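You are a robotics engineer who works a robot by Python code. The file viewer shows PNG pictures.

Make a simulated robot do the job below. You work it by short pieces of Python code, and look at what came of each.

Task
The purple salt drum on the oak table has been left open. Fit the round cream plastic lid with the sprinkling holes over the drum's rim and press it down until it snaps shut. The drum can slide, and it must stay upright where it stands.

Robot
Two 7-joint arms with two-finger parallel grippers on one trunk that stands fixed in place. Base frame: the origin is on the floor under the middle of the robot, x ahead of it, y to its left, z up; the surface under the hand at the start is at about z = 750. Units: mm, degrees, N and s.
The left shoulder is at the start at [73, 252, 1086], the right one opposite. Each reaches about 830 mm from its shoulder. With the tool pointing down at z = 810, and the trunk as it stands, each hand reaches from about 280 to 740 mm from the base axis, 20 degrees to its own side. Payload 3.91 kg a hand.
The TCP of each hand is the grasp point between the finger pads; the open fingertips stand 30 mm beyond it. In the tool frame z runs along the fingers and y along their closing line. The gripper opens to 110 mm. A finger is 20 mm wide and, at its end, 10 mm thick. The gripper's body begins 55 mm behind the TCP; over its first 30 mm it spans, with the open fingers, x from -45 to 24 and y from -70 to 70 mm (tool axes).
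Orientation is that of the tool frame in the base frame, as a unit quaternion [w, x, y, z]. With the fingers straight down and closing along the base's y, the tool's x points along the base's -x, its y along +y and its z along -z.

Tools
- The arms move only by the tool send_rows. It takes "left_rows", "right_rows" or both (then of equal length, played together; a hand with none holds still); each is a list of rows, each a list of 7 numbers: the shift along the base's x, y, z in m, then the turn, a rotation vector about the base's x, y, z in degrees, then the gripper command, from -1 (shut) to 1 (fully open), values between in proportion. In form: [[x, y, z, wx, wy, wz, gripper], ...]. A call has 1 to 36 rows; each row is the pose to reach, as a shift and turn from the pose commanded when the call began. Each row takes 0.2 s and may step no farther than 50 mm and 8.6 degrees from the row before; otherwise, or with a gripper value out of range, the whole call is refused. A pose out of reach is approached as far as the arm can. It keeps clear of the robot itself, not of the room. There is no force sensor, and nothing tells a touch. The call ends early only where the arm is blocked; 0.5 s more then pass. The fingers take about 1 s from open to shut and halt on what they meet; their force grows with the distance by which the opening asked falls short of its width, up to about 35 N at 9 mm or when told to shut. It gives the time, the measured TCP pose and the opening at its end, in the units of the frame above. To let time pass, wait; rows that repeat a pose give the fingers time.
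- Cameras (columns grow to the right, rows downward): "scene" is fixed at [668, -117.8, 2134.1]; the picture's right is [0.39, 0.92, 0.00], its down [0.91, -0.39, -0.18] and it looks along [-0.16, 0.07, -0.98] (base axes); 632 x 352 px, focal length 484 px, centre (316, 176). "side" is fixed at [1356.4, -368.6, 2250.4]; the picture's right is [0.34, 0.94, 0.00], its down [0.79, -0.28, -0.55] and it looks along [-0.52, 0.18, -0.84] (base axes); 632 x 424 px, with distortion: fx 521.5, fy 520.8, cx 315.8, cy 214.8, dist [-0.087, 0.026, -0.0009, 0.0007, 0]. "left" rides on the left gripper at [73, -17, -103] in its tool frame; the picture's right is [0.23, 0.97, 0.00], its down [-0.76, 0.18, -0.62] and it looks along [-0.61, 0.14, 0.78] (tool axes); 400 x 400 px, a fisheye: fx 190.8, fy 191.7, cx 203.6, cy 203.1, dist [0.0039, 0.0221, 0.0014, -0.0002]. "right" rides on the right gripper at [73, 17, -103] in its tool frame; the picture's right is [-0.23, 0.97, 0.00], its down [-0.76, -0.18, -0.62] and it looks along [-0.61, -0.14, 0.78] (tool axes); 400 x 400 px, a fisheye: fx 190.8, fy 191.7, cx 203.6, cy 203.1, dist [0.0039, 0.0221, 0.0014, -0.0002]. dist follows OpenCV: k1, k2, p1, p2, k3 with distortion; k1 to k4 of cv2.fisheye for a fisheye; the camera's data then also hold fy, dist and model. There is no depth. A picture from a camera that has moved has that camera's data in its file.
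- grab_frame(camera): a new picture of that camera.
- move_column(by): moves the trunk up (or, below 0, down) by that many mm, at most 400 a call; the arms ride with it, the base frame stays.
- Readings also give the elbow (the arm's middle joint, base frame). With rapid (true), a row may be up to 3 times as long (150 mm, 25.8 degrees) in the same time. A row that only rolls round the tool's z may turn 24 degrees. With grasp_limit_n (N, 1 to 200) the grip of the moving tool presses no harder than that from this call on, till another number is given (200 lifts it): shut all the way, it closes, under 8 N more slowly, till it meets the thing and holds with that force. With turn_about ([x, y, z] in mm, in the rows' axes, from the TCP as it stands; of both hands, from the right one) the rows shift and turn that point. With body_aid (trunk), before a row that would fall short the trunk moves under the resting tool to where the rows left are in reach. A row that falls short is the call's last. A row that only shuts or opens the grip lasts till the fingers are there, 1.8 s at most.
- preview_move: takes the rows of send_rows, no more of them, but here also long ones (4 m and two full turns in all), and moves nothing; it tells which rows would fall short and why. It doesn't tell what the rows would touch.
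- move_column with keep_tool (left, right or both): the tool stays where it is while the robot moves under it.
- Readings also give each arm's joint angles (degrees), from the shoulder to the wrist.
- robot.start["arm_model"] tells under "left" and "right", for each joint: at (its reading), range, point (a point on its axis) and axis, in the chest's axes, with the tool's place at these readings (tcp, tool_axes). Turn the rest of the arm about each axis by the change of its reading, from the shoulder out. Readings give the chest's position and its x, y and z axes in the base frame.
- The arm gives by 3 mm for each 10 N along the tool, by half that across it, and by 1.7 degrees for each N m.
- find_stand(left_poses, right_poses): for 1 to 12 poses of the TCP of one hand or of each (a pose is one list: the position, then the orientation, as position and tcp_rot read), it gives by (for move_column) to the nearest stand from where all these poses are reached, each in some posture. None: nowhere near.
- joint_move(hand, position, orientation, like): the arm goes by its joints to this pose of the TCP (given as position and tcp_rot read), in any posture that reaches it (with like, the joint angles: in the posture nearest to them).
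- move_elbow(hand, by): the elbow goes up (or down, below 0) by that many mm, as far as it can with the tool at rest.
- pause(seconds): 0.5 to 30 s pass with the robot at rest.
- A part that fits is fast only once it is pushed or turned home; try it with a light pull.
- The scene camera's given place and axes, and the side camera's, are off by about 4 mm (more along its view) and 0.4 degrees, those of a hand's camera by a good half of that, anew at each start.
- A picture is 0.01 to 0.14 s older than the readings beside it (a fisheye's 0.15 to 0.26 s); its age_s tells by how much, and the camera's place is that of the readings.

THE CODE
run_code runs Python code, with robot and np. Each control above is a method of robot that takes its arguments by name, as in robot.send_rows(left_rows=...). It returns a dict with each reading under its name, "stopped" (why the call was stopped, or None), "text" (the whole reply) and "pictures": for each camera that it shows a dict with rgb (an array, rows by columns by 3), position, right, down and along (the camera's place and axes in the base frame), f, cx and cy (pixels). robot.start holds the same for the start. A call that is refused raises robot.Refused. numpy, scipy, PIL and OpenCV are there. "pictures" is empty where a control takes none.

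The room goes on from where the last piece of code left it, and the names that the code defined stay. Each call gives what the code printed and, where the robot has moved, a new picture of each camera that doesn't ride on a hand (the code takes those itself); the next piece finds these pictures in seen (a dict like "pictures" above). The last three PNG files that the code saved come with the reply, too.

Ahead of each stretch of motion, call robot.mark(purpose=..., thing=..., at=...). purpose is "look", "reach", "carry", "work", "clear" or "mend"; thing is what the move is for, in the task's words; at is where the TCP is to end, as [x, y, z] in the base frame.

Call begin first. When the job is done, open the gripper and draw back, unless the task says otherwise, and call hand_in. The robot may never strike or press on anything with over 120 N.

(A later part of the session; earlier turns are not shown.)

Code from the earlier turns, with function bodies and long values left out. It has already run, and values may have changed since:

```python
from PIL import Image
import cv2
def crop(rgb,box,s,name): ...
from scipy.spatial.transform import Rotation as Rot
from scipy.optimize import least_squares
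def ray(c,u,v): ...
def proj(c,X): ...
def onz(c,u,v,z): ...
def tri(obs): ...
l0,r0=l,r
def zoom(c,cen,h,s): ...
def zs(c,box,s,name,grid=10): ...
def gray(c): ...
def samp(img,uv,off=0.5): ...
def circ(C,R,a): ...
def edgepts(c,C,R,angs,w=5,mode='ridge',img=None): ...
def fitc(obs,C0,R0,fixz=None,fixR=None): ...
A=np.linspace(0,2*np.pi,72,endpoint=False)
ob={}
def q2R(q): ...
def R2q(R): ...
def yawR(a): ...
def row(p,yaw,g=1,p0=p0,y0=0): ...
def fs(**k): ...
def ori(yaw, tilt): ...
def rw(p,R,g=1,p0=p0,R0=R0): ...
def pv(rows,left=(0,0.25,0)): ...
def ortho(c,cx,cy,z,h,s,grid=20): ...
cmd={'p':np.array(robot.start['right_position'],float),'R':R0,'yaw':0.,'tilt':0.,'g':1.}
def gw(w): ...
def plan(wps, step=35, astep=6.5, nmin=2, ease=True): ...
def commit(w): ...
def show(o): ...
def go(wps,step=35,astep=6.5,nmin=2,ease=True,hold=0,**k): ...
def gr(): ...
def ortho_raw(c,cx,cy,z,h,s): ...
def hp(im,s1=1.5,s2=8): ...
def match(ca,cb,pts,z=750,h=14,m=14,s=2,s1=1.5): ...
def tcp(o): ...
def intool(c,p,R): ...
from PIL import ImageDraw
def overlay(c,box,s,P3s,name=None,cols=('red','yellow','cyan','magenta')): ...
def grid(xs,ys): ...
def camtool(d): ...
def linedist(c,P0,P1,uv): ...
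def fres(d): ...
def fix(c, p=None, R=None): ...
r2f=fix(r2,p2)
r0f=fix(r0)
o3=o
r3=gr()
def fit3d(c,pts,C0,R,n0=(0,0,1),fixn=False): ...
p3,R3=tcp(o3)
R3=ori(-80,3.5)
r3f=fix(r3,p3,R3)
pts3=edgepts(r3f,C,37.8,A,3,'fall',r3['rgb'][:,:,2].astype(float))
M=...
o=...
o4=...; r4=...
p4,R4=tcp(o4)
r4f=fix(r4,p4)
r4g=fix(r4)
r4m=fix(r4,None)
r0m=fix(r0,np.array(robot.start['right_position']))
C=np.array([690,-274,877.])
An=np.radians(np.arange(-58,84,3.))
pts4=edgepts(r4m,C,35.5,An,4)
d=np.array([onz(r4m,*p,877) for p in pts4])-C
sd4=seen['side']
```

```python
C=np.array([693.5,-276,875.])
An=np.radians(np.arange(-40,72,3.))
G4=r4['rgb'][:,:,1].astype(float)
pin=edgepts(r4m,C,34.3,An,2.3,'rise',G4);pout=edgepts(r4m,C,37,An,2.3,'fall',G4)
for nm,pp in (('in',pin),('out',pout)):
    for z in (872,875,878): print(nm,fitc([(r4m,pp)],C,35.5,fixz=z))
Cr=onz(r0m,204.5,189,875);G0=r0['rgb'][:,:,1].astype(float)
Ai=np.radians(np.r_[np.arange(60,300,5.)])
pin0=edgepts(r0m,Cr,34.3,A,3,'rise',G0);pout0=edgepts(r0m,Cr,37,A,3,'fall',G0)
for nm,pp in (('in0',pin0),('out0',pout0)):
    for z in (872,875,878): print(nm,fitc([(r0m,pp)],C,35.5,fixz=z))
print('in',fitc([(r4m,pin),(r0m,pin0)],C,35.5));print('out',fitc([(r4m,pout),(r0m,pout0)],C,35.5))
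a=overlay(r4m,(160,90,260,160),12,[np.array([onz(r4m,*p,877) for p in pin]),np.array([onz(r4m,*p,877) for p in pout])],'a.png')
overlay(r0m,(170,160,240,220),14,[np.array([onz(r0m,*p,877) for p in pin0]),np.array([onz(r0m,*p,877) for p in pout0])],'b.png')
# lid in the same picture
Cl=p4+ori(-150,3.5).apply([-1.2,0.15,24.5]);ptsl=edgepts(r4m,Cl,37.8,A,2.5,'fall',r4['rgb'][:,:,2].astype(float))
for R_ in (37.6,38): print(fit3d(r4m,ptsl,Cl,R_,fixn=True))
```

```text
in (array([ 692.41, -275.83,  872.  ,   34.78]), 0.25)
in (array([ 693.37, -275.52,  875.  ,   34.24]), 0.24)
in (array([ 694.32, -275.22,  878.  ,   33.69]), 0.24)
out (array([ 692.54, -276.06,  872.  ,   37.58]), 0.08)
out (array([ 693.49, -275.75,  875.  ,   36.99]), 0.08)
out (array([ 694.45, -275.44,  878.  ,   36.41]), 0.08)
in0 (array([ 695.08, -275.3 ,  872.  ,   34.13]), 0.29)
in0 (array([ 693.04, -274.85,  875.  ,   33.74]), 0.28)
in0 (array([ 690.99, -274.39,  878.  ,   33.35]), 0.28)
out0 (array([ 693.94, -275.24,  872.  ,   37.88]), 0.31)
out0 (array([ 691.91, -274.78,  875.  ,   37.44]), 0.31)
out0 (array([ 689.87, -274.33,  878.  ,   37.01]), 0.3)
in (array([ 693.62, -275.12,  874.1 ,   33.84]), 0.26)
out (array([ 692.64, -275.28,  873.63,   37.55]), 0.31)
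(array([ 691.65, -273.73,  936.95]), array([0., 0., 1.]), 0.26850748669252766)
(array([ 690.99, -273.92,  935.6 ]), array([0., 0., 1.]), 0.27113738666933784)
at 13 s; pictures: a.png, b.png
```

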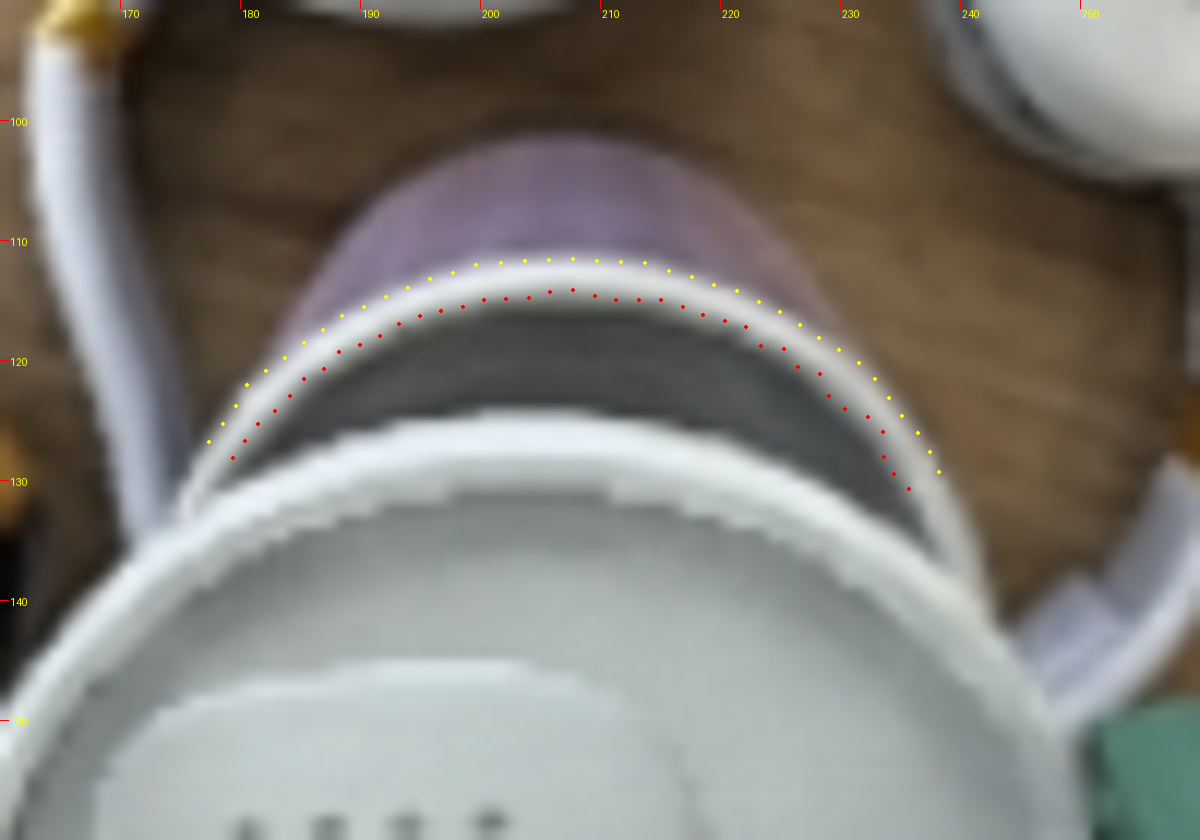

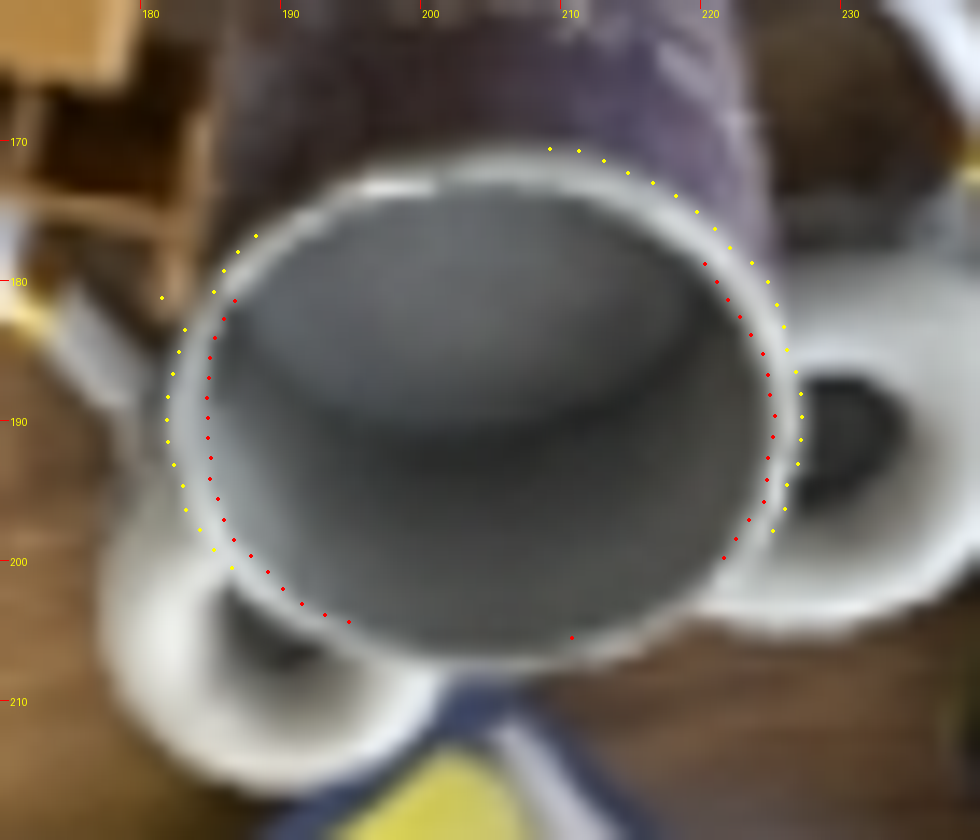

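```python
robot.mark(purpose='carry',thing='cream plastic lid',at=[693,-275.5,915])
o=go([(cmd['p']+[1.9,-1.8,-45],-150,3.5,-1)],step=14)
o5=robot.pause(seconds=0.5);show(o5)
r5=gr();print(r5['position'])
zs(r5,(135,95,275,225),8,'a.png')
```

```text
{'stopped': None, 'time_s': 14.5, 'right_position': [694.3, -276.0, 913.0], 'right_tcp_rot': [-0.007, 0.965, 0.259, 0.029], 'right_grip_width': 75.3, 'right_joint angles': [121.8, 24.8, -89.4, 45.9, -89.6, 88.2, -8.8], 'right_elbow': [386.9, -364.5, 1093.0], 'chest position': [56.8, 0.9, 1098.5]}
cmd [ 694.4 -275.5  916. ]
{'stopped': None, 'time_s': 15.0, 'right_position': [694.4, -275.7, 913.2], 'right_tcp_rot': [-0.007, 0.965, 0.259, 0.029], 'right_grip_width': 75.3, 'right_joint angles': [121.9, 24.8, -89.4, 46.0, -89.6, 88.2, -8.8], 'right_elbow': [386.9, -364.5, 1093.0], 'chest position': [56.8, 1.0, 1098.5]}
[ 760.3 -256.8 1021.5]
at 15 s; pictures: scene, side, a.png
```

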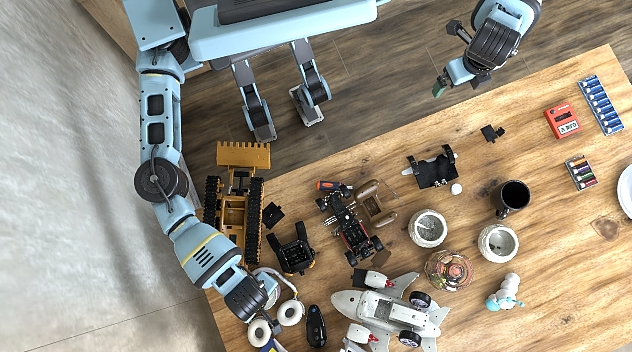

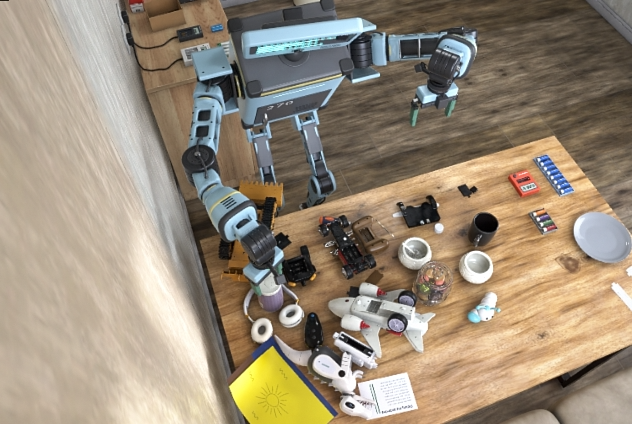

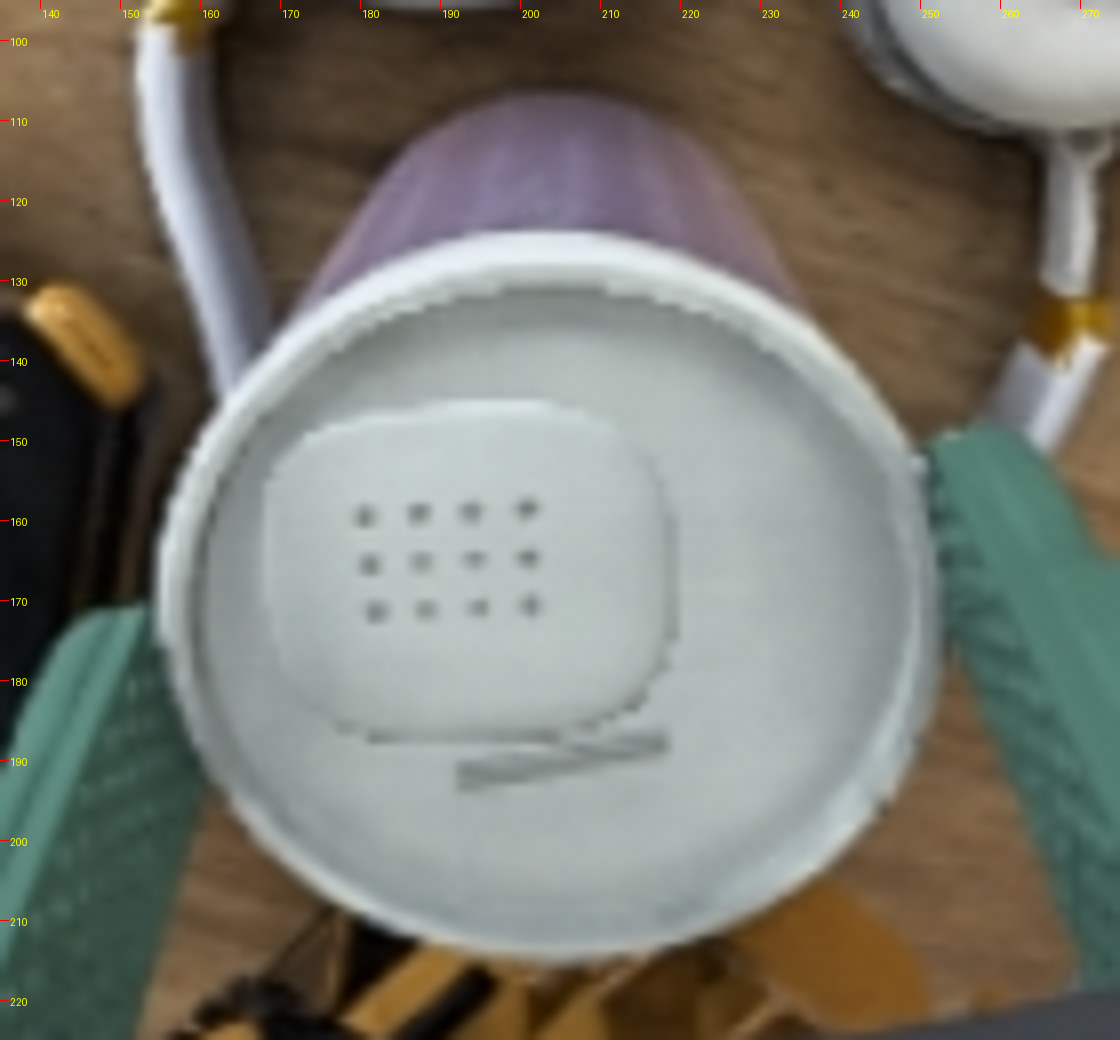

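```python
p5,R5=tcp(o5);print((R5*ori(-150,3.5).inv()).as_rotvec(degrees=True))
def mid(c,p):
    a=fix(c,p);b=fix(c);a['position']=(a['position']+b['position'])/2;return a
r5m=mid(r5,p5);print(r5m['position']-r4m['position'])
def relpose(ca,cb,cand,z=750,thr=0.85,rot=True):
    M=match(ca,cb,cand,z=z,h=12,m=6);M=M[M[:,4]>thr]
    X=np.c_[M[:,:2],np.full(len(M),z)];uv=proj(cb,np.c_[M[:,2:4],np.full(len(M),z)])
    def cam(d):
        Q=Rot.from_rotvec(np.radians(d[3:]));return dict(cb,position=cb['position']+d[:3],right=Q.apply(cb['right']),down=Q.apply(cb['down']),along=Q.apply(cb['along']))
    s=least_squares(lambda d:np.r_[(proj(cam(d),X)-uv).ravel()/0.2,d[:3]/1.5,d[3:]/0.08],np.zeros(6),loss='soft_l1')
    return cam(s.x),s.x,len(M),np.median(np.abs(s.fun))*0.2
cand=grid(range(560,900,25),range(-420,60,25))
Image.fromarray(np.hstack([ortho(r4m,720,-200,750,240,1.5),ortho(r5m,720,-200,750,240,1.5)])).save('b.png')
cand=[(740,-130),(720,-100),(700,-80),(740,-160),(715,-130),(680,-75),(650,-75),(620,-75),(590,-80),(560,-85),(530,-90),(700,-400),(730,-400),(760,-395),(790,-390),(820,-270),(800,-278),(830,-240),(850,-150),(820,-140),(790,-140),(760,-135),(670,-410),(730,-60)]
r5c,d,n,e=relpose(r4m,r5m,cand);print(d,n,e,r5c['position']-r4m['position'])
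for nm,c in (('m',r5m),('c',r5c)):
    Cl=p5+ori(-150,3.5).apply([-1.2,0.15,24.5])
    print(nm,fit3d(c,ptsl,Cl,37.8,fixn=True))
Ab=np.radians(np.arange(-40,72,3.))
for nm,c in (('r4',r4m),('r5m',r5m),('r5c',r5c)):
    im=c['rgb'].astype(float);B=im[:,:,2]-0.5*im[:,:,1]
    pb=edgepts(c,np.array([693.2,-275.6,750]),36.5,Ab,5,'fall',B);print(nm,fitc([(c,pb)],[693,-275,750],36,fixz=750),fitc([(c,pb)],[693,-275,750],36,fixz=750,fixR=36.3))
overlay(r5c,(150,95,260,165),11,[circ([693.2,-275.6,874.5],37.1,A),circ([693.2,-275.6,750],36.3,Ab),np.array([onz(r5c,*p,877) for p in ptsl])],'a.png')
zs(seen['side'],(235,245,310,320),12,'c.png')
```

```text
[-0.12  0.03  0.04]
[  3.62  -1.55 -46.91]
[ 0.68 -0.75  0.04  0.   -0.    0.03] 22 0.07469989664325283 [  4.3   -2.3  -46.87]
m (array([ 694.88, -275.37,  889.4 ]), array([0., 0., 1.]), 0.26918537814002974)
c (array([ 695.58, -276.15,  889.44]), array([0., 0., 1.]), 0.2686519821708728)
r4 (array([ 691.78, -276.12,  750.  ,   37.96]), 0.14) (array([ 693.58, -275.57,  750.  ,   36.3 ]), 0.15)
r5m (array([ 690.95, -275.38,  750.  ,   38.08]), 0.16) (array([ 692.88, -274.84,  750.  ,   36.3 ]), 0.25)
r5c (array([ 691.65, -276.17,  750.  ,   38.09]), 0.16) (array([ 693.59, -275.58,  750.  ,   36.3 ]), 0.28)
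at 15 s; pictures: b.png, a.png, c.png
```

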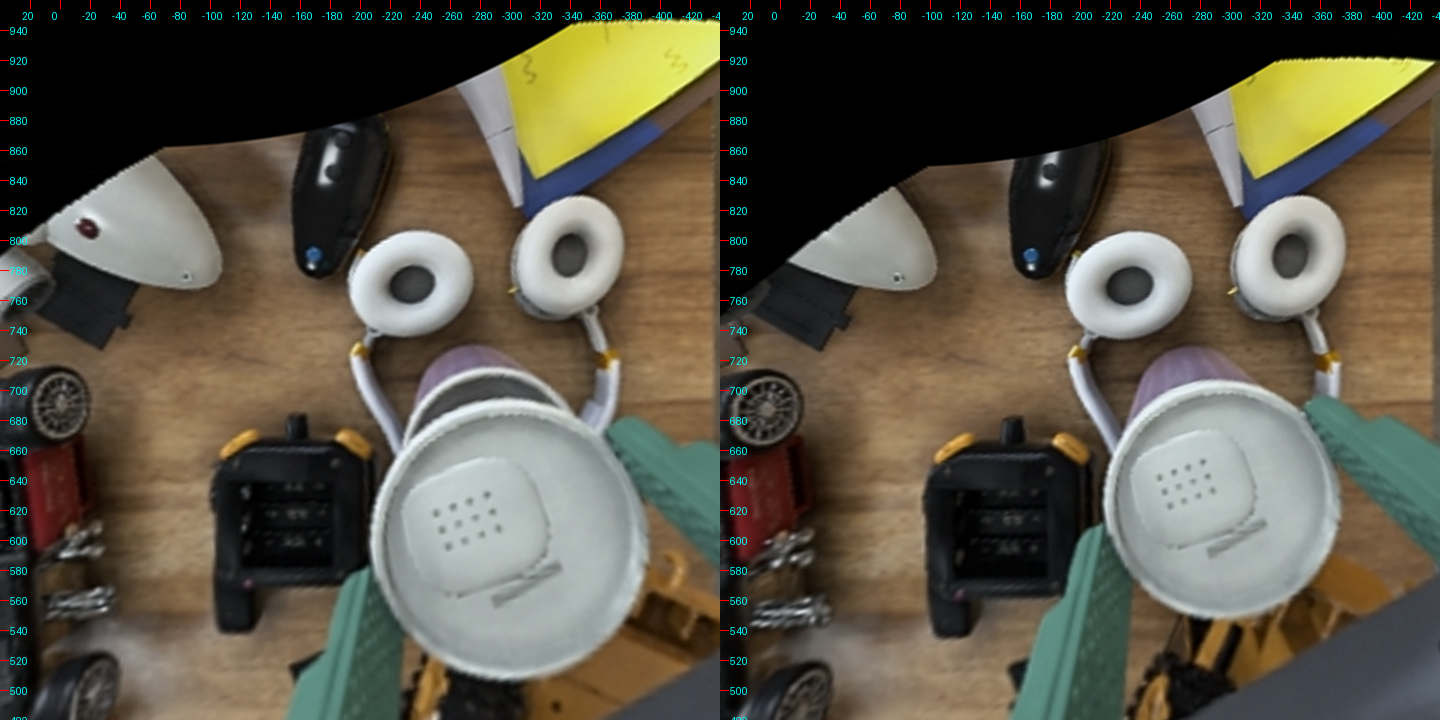

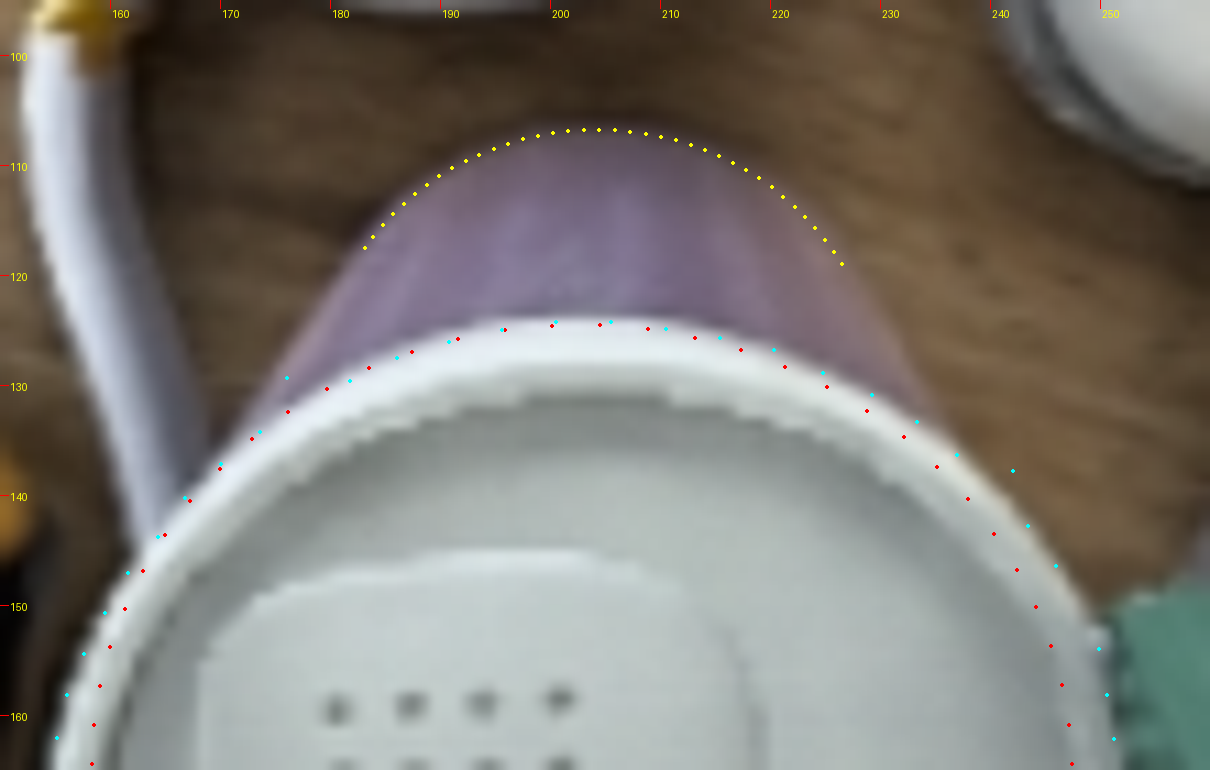

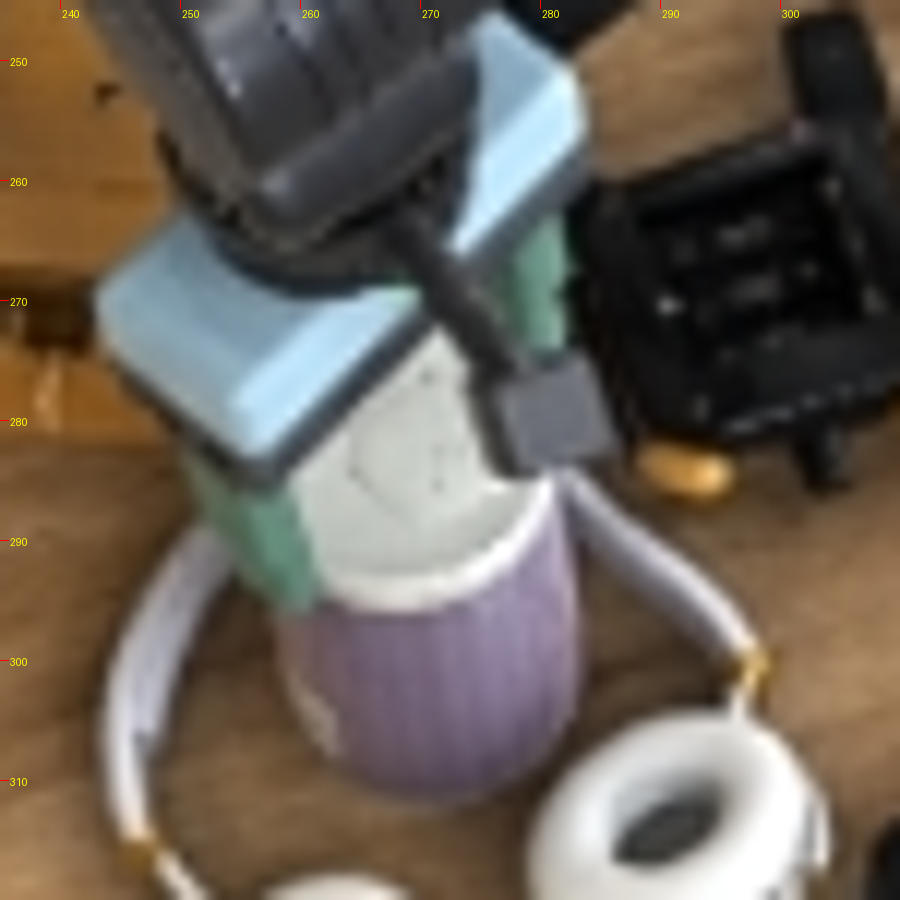

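```python
robot.mark(purpose='carry',thing='cream plastic lid',at=[692.3,-275.2,909.5])
o=go([(cmd['p']+[-2.3,0.55,-3.5],-150,3.5,-1)],step=14)
o6=robot.pause(seconds=0.5);show(o6)
r6=gr();p6,R6=tcp(o6);r6m=mid(r6,p6)
r6c,d,n,e=relpose(r4m,r6m,cand);print(d,n,e,r6c['position']-r5c['position'])
def lidfit(c,p,pts=None):
    Cl=p+cmd['R'].apply([-1.2,0.15,24.5]);return fit3d(c,ptsl if pts is None else pts,Cl,37.8,fixn=True)
def basefit(c):
    im=c['rgb'].astype(float);B=im[:,:,2]-0.5*im[:,:,1]
    pb=edgepts(c,np.array([693.2,-275.6,750]),36.5,Ab,5,'fall',B);return fitc([(c,pb)],[693,-275,750],36,fixz=750,fixR=36.3)
print(lidfit(r6c,p6),basefit(r6c))
overlay(r6c,(140,95,270,225),8,[circ([693.2,-275.6,874.5],37.1,A),circ([693.2,-275.6,750],36.3,Ab),np.array([onz(r6c,*p,877) for p in ptsl])],'a.png')
```

```text
{'stopped': None, 'time_s': 15.6, 'right_position': [691.4, -275.5, 911.2], 'right_tcp_rot': [-0.006, 0.966, 0.258, 0.03], 'right_grip_width': 75.3, 'right_joint angles': [121.6, 25.5, -89.4, 47.7, -89.7, 87.9, -7.9], 'right_elbow': [385.4, -368.3, 1094.8], 'chest position': [56.8, 1.0, 1098.5]}
cmd [ 692.1  -274.95  912.5 ]
{'stopped': None, 'time_s': 16.1, 'right_position': [691.3, -275.7, 911.2], 'right_tcp_rot': [-0.007, 0.965, 0.259, 0.029], 'right_grip_width': 75.3, 'right_joint angles': [121.6, 25.5, -89.4, 47.6, -89.7, 88.0, -7.9], 'right_elbow': [385.4, -368.3, 1094.8], 'chest position': [56.8, 1.0, 1098.5]}
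[ 0.95  0.73 -0.44  0.05  0.02  0.1 ] 22 0.07695621046367762 [-2.86  1.03 -2.71]
(array([ 692.77, -275.1 ,  886.68]), array([0., 0., 1.]), 0.26636722903848664) (array([ 693.68, -275.83,  750.  ,   36.3 ]), 0.18)
at 16 s; pictures: scene, side, a.png
```

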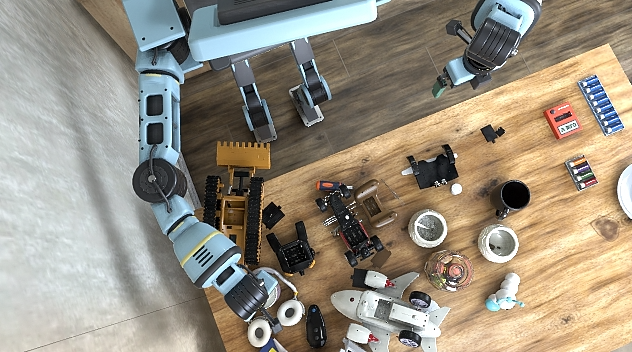

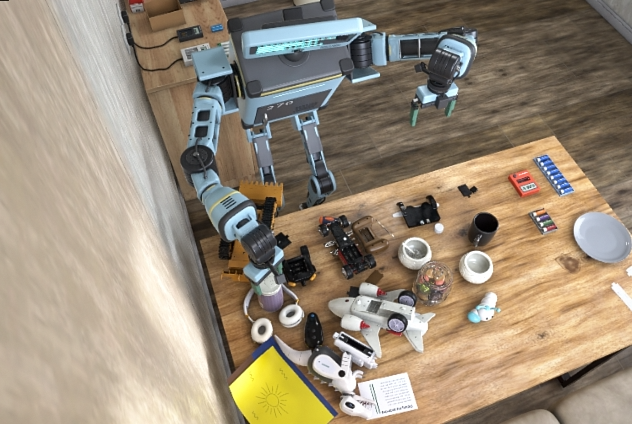

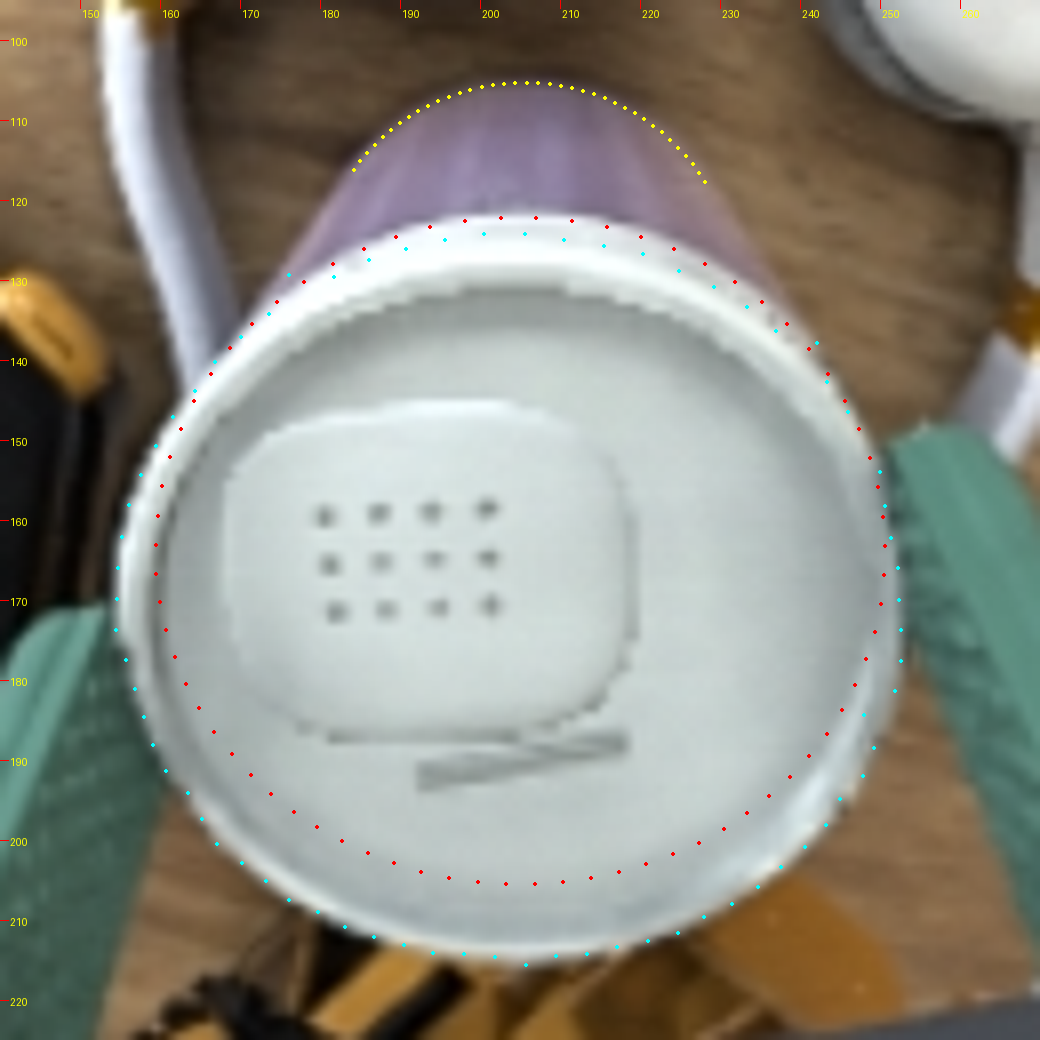

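```python
robot.mark(purpose='carry',thing='cream plastic lid',at=[692,-276,901])
o=go([(cmd['p']+[0.2,-0.5,-11],-150,3.5,-1)],step=3.5)
o7=robot.pause(seconds=0.5);show(o7)
r7=gr();p7,R7=tcp(o7);r7m=mid(r7,p7)
r7c,d,n,e=relpose(r4m,r7m,cand);print(d,n,e,r7c['position']-r6c['position'])
def lidpts(c,C,n=(0,0,1)): return edgepts(c,C,37.8,A,2.5,'fall',c['rgb'][:,:,2].astype(float))
print(lidfit(r7c,p7),basefit(r7c))
overlay(r7c,(140,95,270,225),8,[circ([693.2,-275.6,874.5],37.1,A),circ([693.2,-275.6,750],36.3,Ab),np.array([onz(r7c,*p,877) for p in ptsl])],'a.png')
def holes(c,guess):
    g=cv2.GaussianBlur(gray(c).astype(np.float32),(0,0),3)-cv2.GaussianBlur(gray(c).astype(np.float32),(0,0),0.8);out=[]
    for u,v in guess:
        i,j=int(v),int(u);w=g[i-2:i+3,j-2:j+3];a,b=np.unravel_index(w.argmax(),w.shape);i+=a-2;j+=b-2
        w=np.clip(g[i-2:i+3,j-2:j+3]-0.3*g[i,j],0,None);yy,xx=np.mgrid[-2:3,-2:3]
        out.append((j+.5+(w*xx).sum()/w.sum(),i+.5+(w*yy).sum()/w.sum()))
    return np.array(out)
H0=[(180.6,159.4),(187.3,159),(194,158.8),(200.8,158.5),(181.2,165.5),(187.7,165.2),(194.2,164.9),(201,164.6),(182,171.4),(188.2,171.2),(194.8,170.8),(201.2,170.6)]
for c in (r3,r4,r6,r7): print(holes(c,H0).mean(0))
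zs(seen['side'],(235,245,310,320),12,'c.png')
```

```text
{'stopped': None, 'time_s': 17.1, 'right_position': [690.5, -274.0, 906.2], 'right_tcp_rot': [-0.008, 0.965, 0.259, 0.031], 'right_grip_width': 75.3, 'right_joint angles': [121.1, 25.5, -89.4, 47.6, -89.8, 87.4, -8.0], 'right_elbow': [387.1, -367.3, 1090.3], 'chest position': [53.4, 1.5, 1098.0]}
cmd [ 692.3  -275.45  901.5 ]
{'stopped': None, 'time_s': 17.6, 'right_position': [690.6, -274.0, 906.2], 'right_tcp_rot': [-0.008, 0.965, 0.259, 0.031], 'right_grip_width': 75.3, 'right_joint angles': [121.1, 25.5, -89.4, 47.6, -89.8, 87.4, -8.0], 'right_elbow': [387.1, -367.3, 1090.3], 'chest position': [53.4, 1.5, 1097.9]}
[1.08 0.14 0.15 0.   0.   0.1 ] 22 0.06787902712291327 [-0.67  0.25 -4.31]
(array([ 692.23, -274.64,  882.2 ]), array([0., 0., 1.]), 0.2662899621898802) (array([ 693.7 , -275.68,  750.  ,   36.3 ]), 0.24)
[191.04 165.09]
[191.17 165.14]
[191.17 165.14]
[191.18 165.14]
at 18 s; pictures: scene, side, a.png, c.png
```

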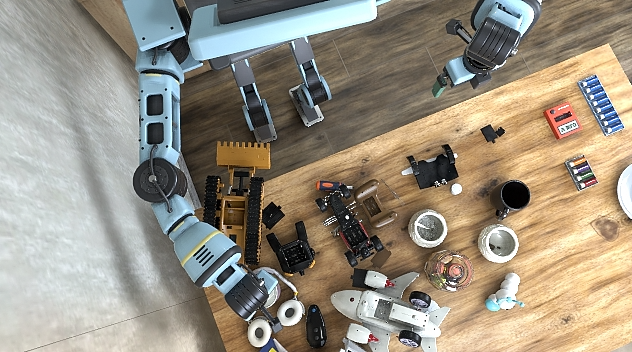

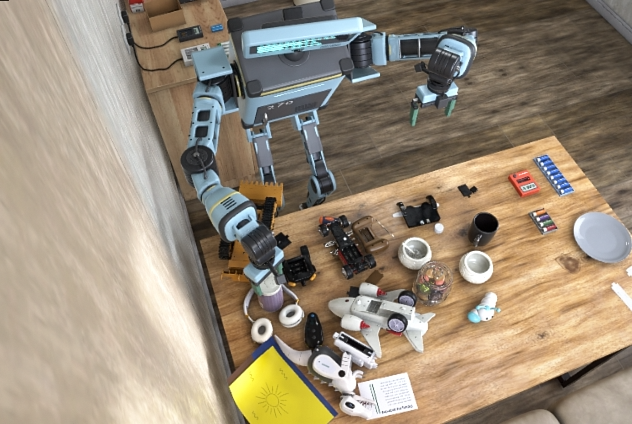

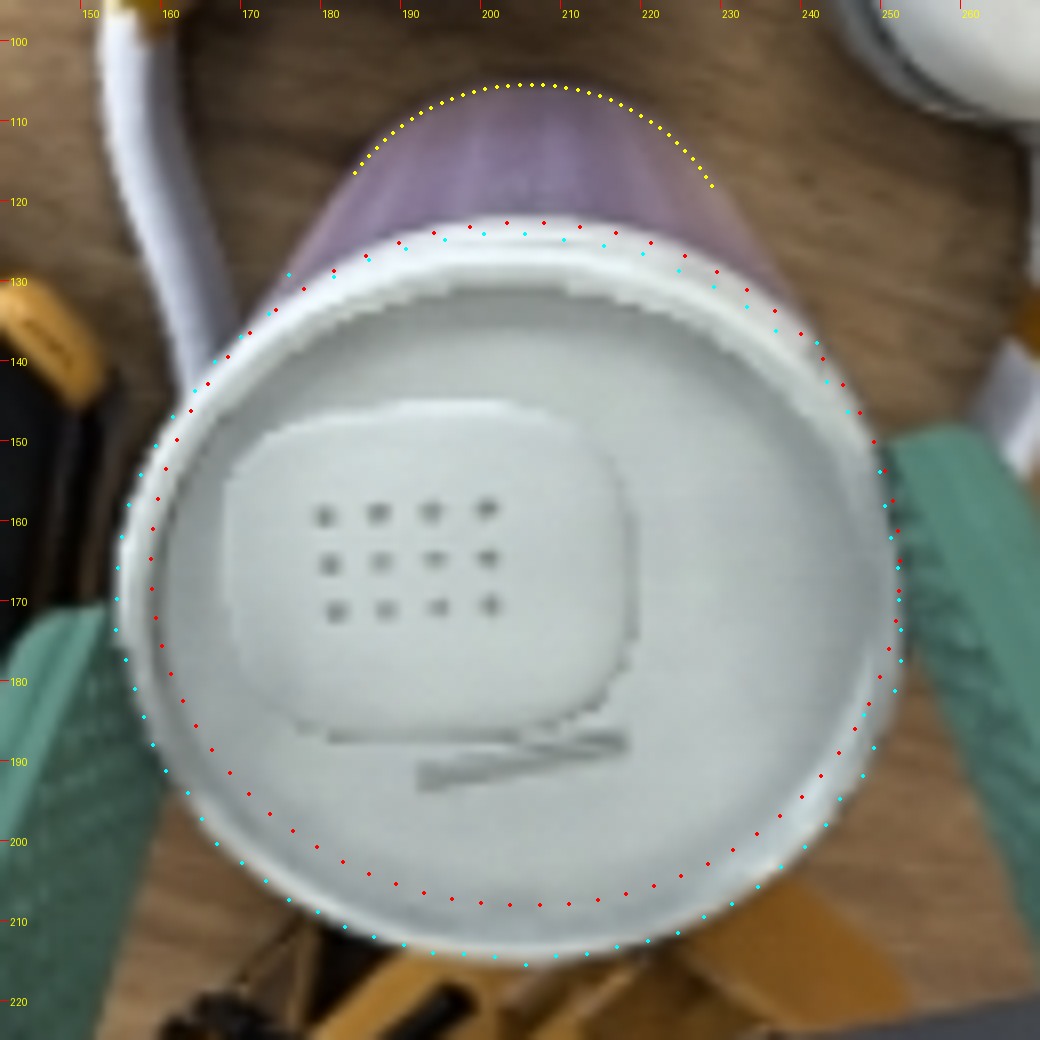

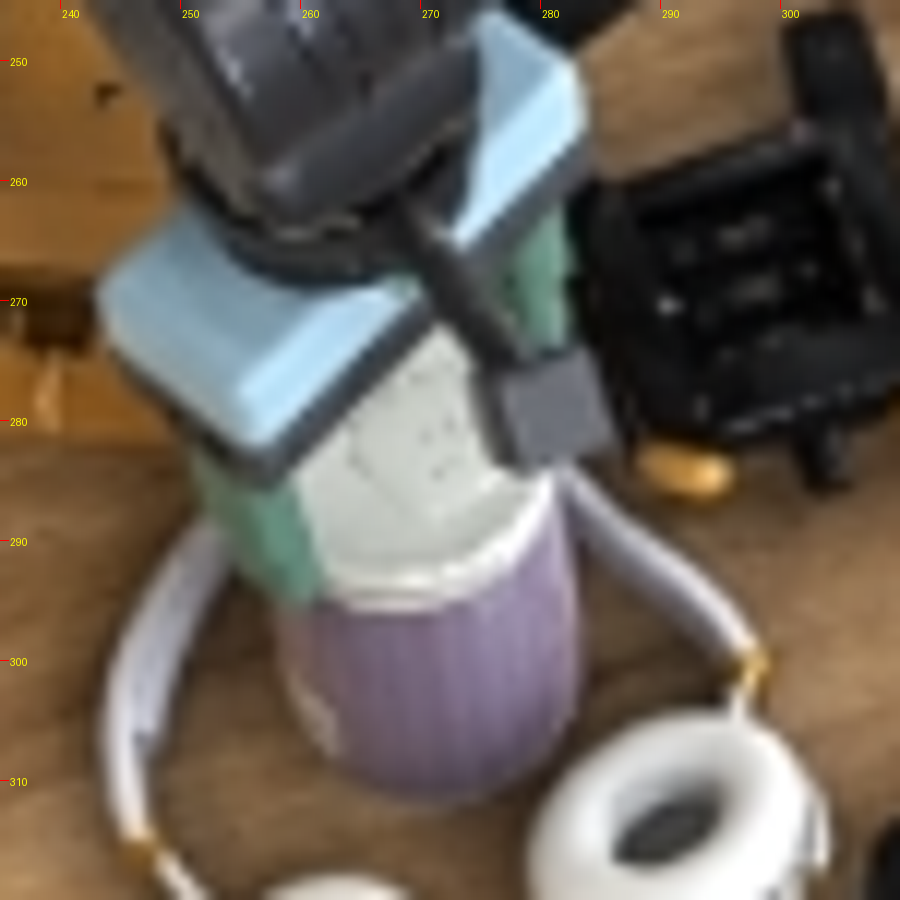

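```python
def polar(c,C,rs,angs,s=1):
    Rr,Aa=np.meshgrid(rs,angs,indexing='ij')
    X=np.stack([C[0]+Rr*np.cos(Aa),C[1]+Rr*np.sin(Aa),np.full(Rr.shape,C[2])],-1).reshape(-1,3)
    uv=proj(c,X)-0.5
    return cv2.remap(c['rgb'],uv[:,0].reshape(Rr.shape).astype(np.float32),uv[:,1].reshape(Rr.shape).astype(np.float32),cv2.INTER_CUBIC)
rs=np.arange(43,27,-0.08);an=np.radians(np.arange(200,-160,-0.25))
L4=lidfit(r4m,p4)[0];L7=lidfit(r7c,p7)[0];L6=lidfit(r6c,p6)[0]
ims=[]
for c,C,a0 in ((r2f,np.array([469.3,172.1,757.3]),70),(r3f,np.array([471,171.3,756.8]),70),(r4m,L4,0),(r6c,L6,0),(r7c,L7,0)):
    im=Image.fromarray(np.clip((polar(c,C,rs,an+np.radians(a0)).astype(float)-70)*1.45,0,255).astype(np.uint8));d=ImageDraw.Draw(im)
    for rr in (30,32,34,36,38,40):
        y=(43-rr)/0.08;d.text((2,y-5),str(rr),fill='red')
        for x in range(0,1440,60): d.line([(x,y),(x+4,y)],fill='red')
    for a in range(180,-160,-30): d.text(((200-a)*4,2),str(a),fill='cyan')
    ims.append(np.array(im))
Image.fromarray(np.vstack(ims)).save('a.png')
```

```text
at 18 s; pictures: a.png
```

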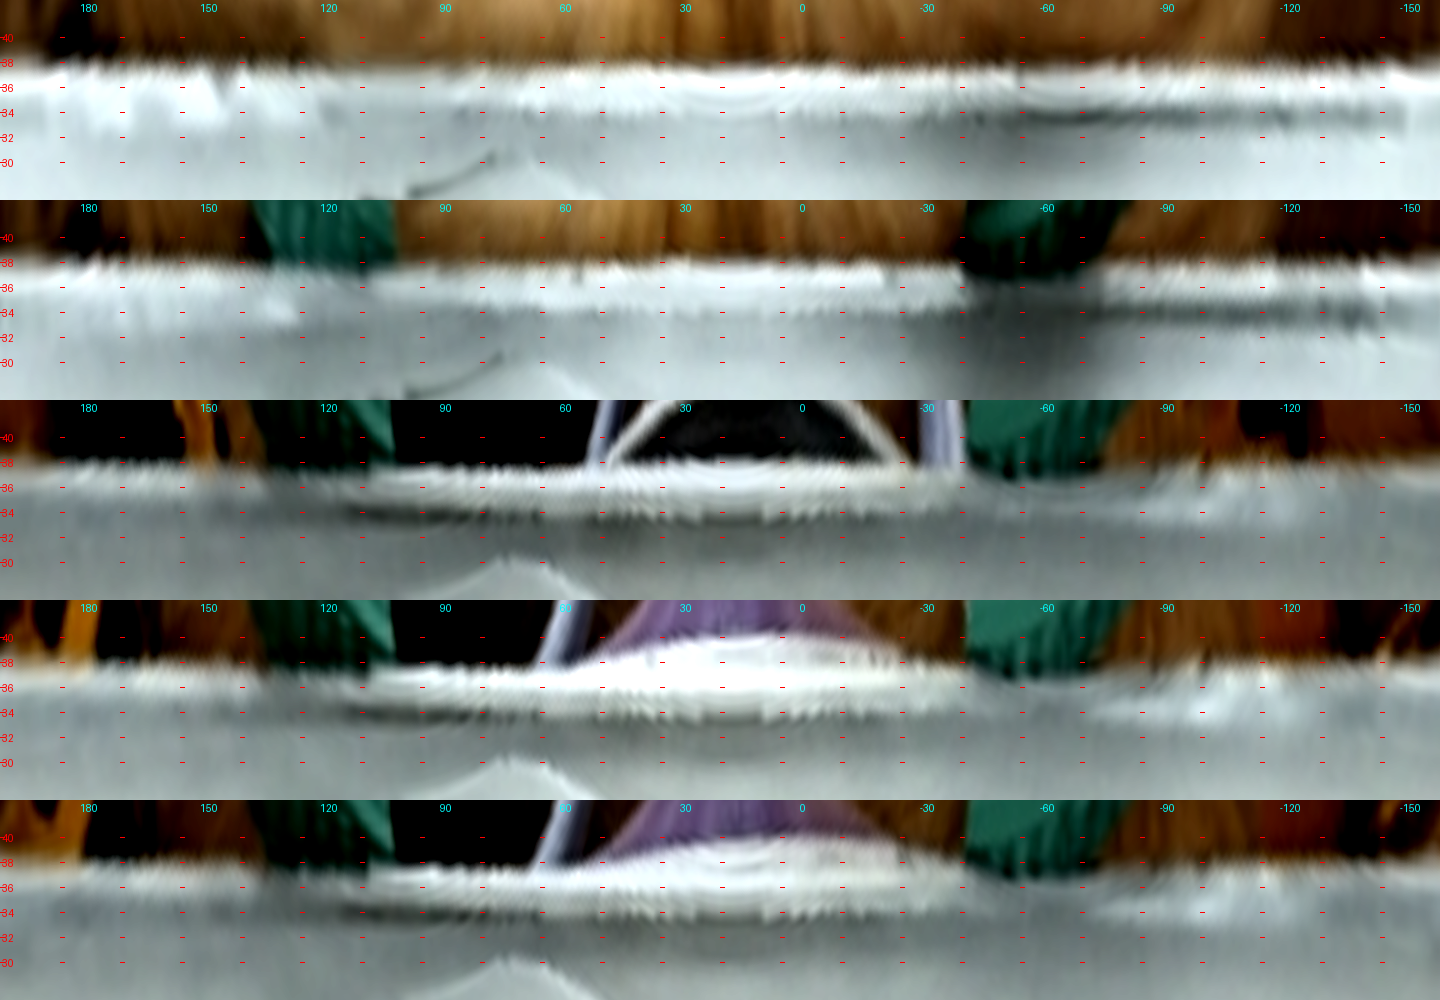

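```python
robot.mark(purpose='mend',thing='cream plastic lid',at=[693,-275.5,907.5])
o=go([(cmd['p']+[0.3,0,6],-150,3.5,-1),(cmd['p']+[1.7,0,8],-150,3.5,-1)],step=4)
o8=robot.pause(seconds=0.5);show(o8)
r8=gr();p8,R8=tcp(o8);r8m=mid(r8,p8)
r8c,d,n,e=relpose(r4m,r8m,cand);print(d,n,e,r8c['position']-r7c['position'])
L8=lidfit(r8c,p8)[0];print(L8,basefit(r8c),holes(r8,H0).mean(0))
def polars(lst,name):
    ims=[]
    for c,C in lst:
        im=Image.fromarray(np.clip((polar(c,C,rs,an).astype(float)-70)*1.45,0,255).astype(np.uint8));d=ImageDraw.Draw(im)
        for rr in (30,32,34,36,38,40):
            y=(43-rr)/0.08;d.text((2,y-5),str(rr),fill='red')
            for x in range(0,1440,60): d.line([(x,y),(x+4,y)],fill='red')
        for a in range(180,-160,-30): d.text(((200-a)*4,2),str(a),fill='cyan')
        ims.append(np.array(im))
    Image.fromarray(np.vstack(ims)).save(name)
polars([(r4m,L4),(r7c,L7),(r8c,L8)],'b.png')
overlay(r8c,(140,95,270,225),8,[circ([693.2,-275.6,874.5],37.1,A),circ([693.2,-275.6,750],36.3,Ab),np.array([onz(r8c,*p,877) for p in ptsl])],'a.png')
```

```text
{'stopped': None, 'time_s': 18.5, 'right_position': [692.9, -275.6, 908.9], 'right_tcp_rot': [-0.007, 0.966, 0.257, 0.029], 'right_grip_width': 75.3, 'right_joint angles': [121.4, 25.2, -89.3, 46.9, -89.8, 87.8, -8.3], 'right_elbow': [388.2, -364.4, 1092.8], 'chest position': [56.2, -0.2, 1097.5]}
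cmd [ 694.   -275.45  909.5 ]
{'stopped': None, 'time_s': 19.0, 'right_position': [692.9, -275.3, 909.0], 'right_tcp_rot': [-0.007, 0.966, 0.258, 0.029], 'right_grip_width': 75.3, 'right_joint angles': [121.4, 25.2, -89.3, 46.9, -89.8, 87.8, -8.3], 'right_elbow': [388.2, -364.4, 1092.8], 'chest position': [56.3, -0.2, 1097.5]}
[ 0.34 -0.9  -0.66 -0.01  0.01  0.15] 21 0.07429896996696073 [ 2.04 -0.93  1.99]
[ 694.11 -275.71  884.36] (array([ 693.65, -275.69,  750.  ,   36.3 ]), 0.18) [191.18 165.14]
at 19 s; pictures: scene, side, b.png, a.png
```

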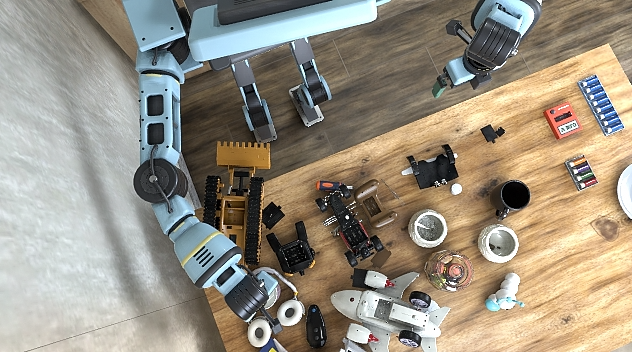

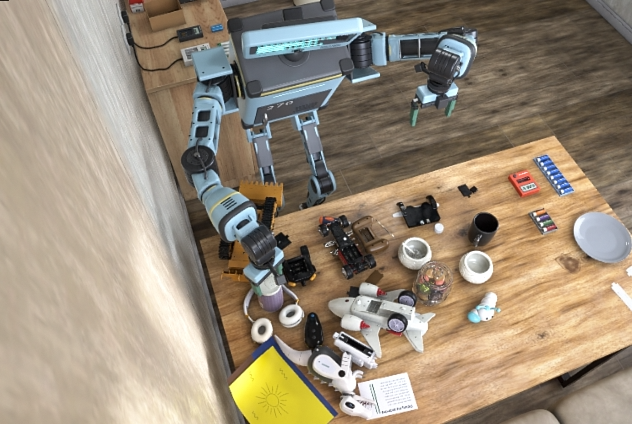

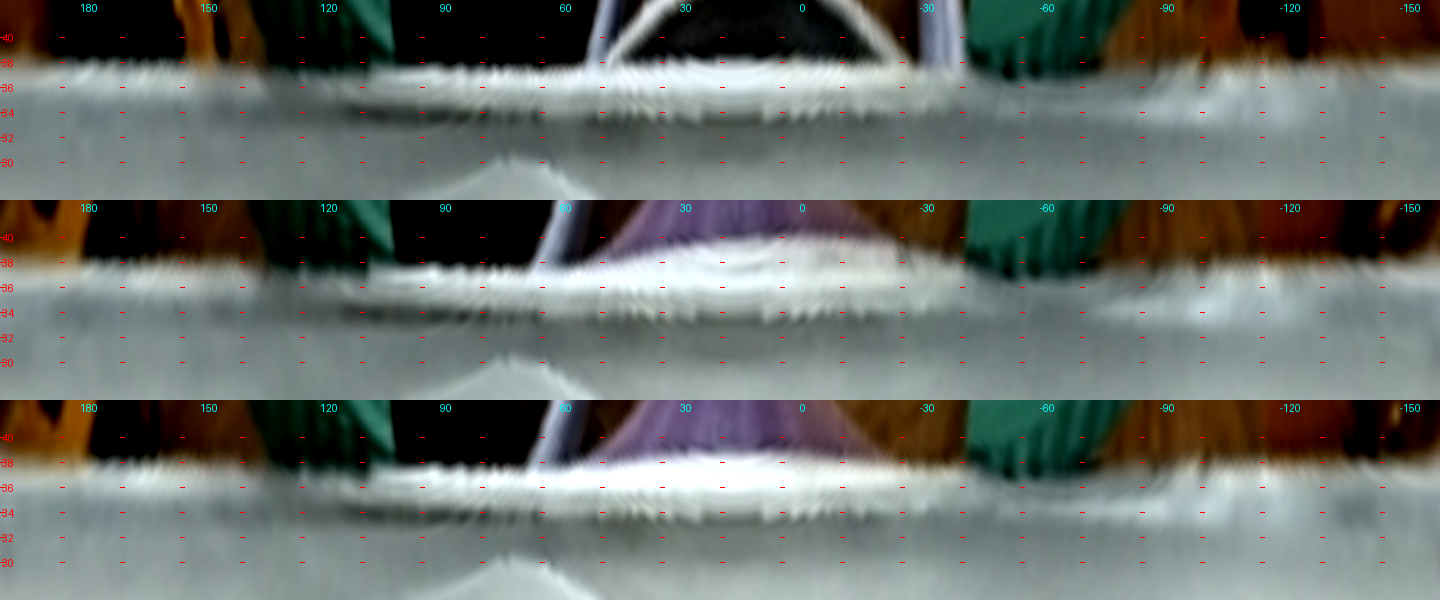

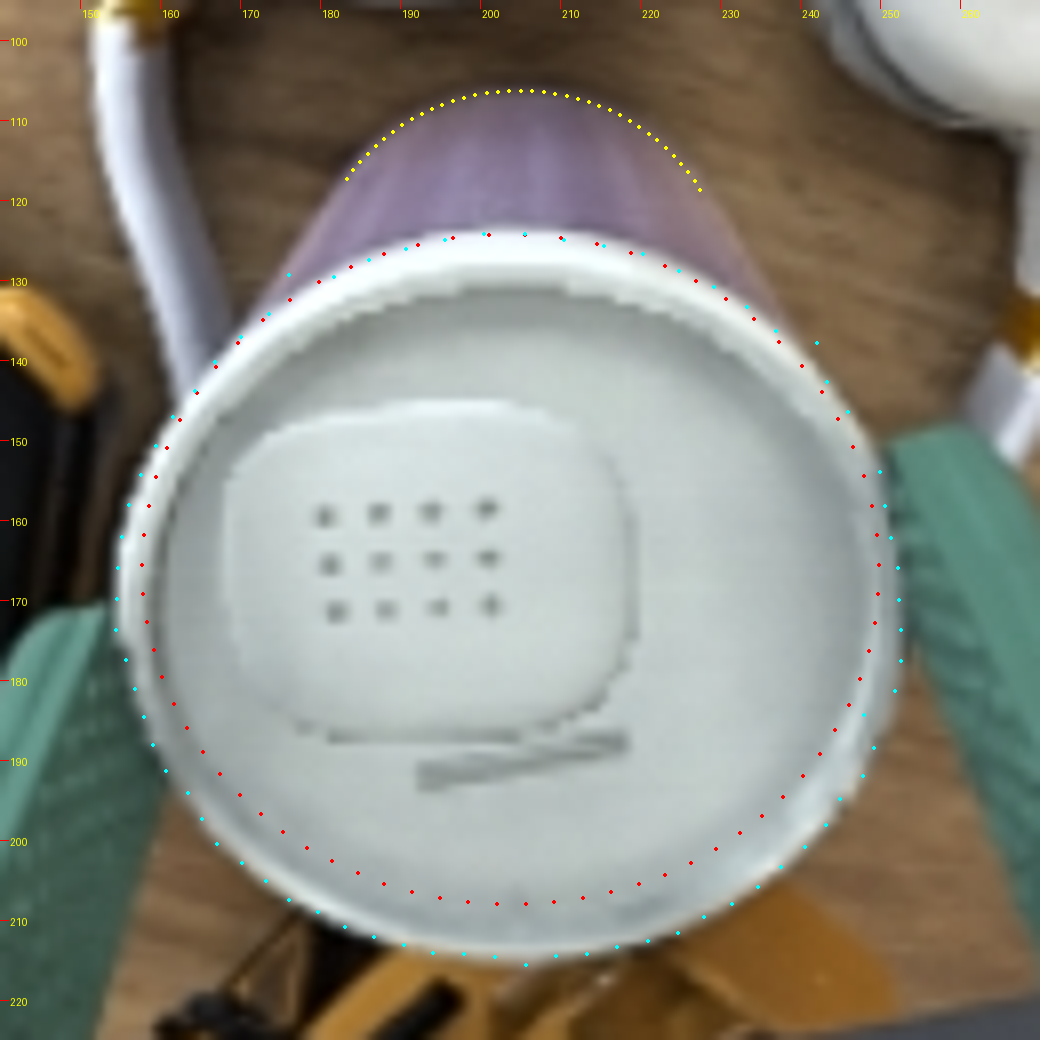

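```python
robot.mark(purpose='carry',thing='cream plastic lid',at=[693,-275.5,903])
o=go([(cmd['p']+[0.4,0,-7.5],-150,3.5,-1)],step=2.5)
def meas(nm='a.png'):
    o=robot.pause(seconds=0.5);show(o)
    r=gr();p,R=tcp(o);rm=mid(r,p)
    rc,d,n,e=relpose(r4m,rm,cand);print('rel',d,n,round(e,2),'cam',rc['position'])
    return o,p,rc
o9,p9,r9c=meas()
L9=lidfit(r9c,p9)[0];print(L9,basefit(r9c),holes(r9c,H0).mean(0))
polars([(r4m,L4),(r8c,L8),(r9c,L9)],'b.png')
overlay(r9c,(140,95,270,225),8,[circ([693.2,-275.6,750],36.3,Ab)],'a.png')
zs(seen['side'],(235,245,310,320),12,'c.png') if False else None
```

```text
{'stopped': None, 'time_s': 20.1, 'right_position': [693.4, -275.9, 905.3], 'right_tcp_rot': [-0.008, 0.966, 0.258, 0.031], 'right_grip_width': 75.3, 'right_joint angles': [121.1, 25.3, -89.3, 46.9, -89.9, 87.3, -8.3], 'right_elbow': [384.8, -367.5, 1094.2], 'chest position': [54.4, 0.3, 1097.6]}
cmd [ 694.4  -275.45  902.  ]
{'stopped': None, 'time_s': 20.6, 'right_position': [693.4, -275.8, 905.3], 'right_tcp_rot': [-0.008, 0.966, 0.258, 0.031], 'right_grip_width': 75.3, 'right_joint angles': [121.1, 25.3, -89.3, 46.9, -89.9, 87.3, -8.3], 'right_elbow': [384.8, -367.5, 1094.2], 'chest position': [54.4, 0.3, 1097.6]}
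rel [-0.25  0.23  0.74  0.05  0.04  0.07] 22 0.07 cam [ 755.84 -257.94 1010.45]
[ 693.98 -275.39  882.11] (array([ 693.7 , -275.73,  750.  ,   36.3 ]), 0.3) [191.19 165.12]
at 21 s; pictures: scene, side, b.png, a.png
```

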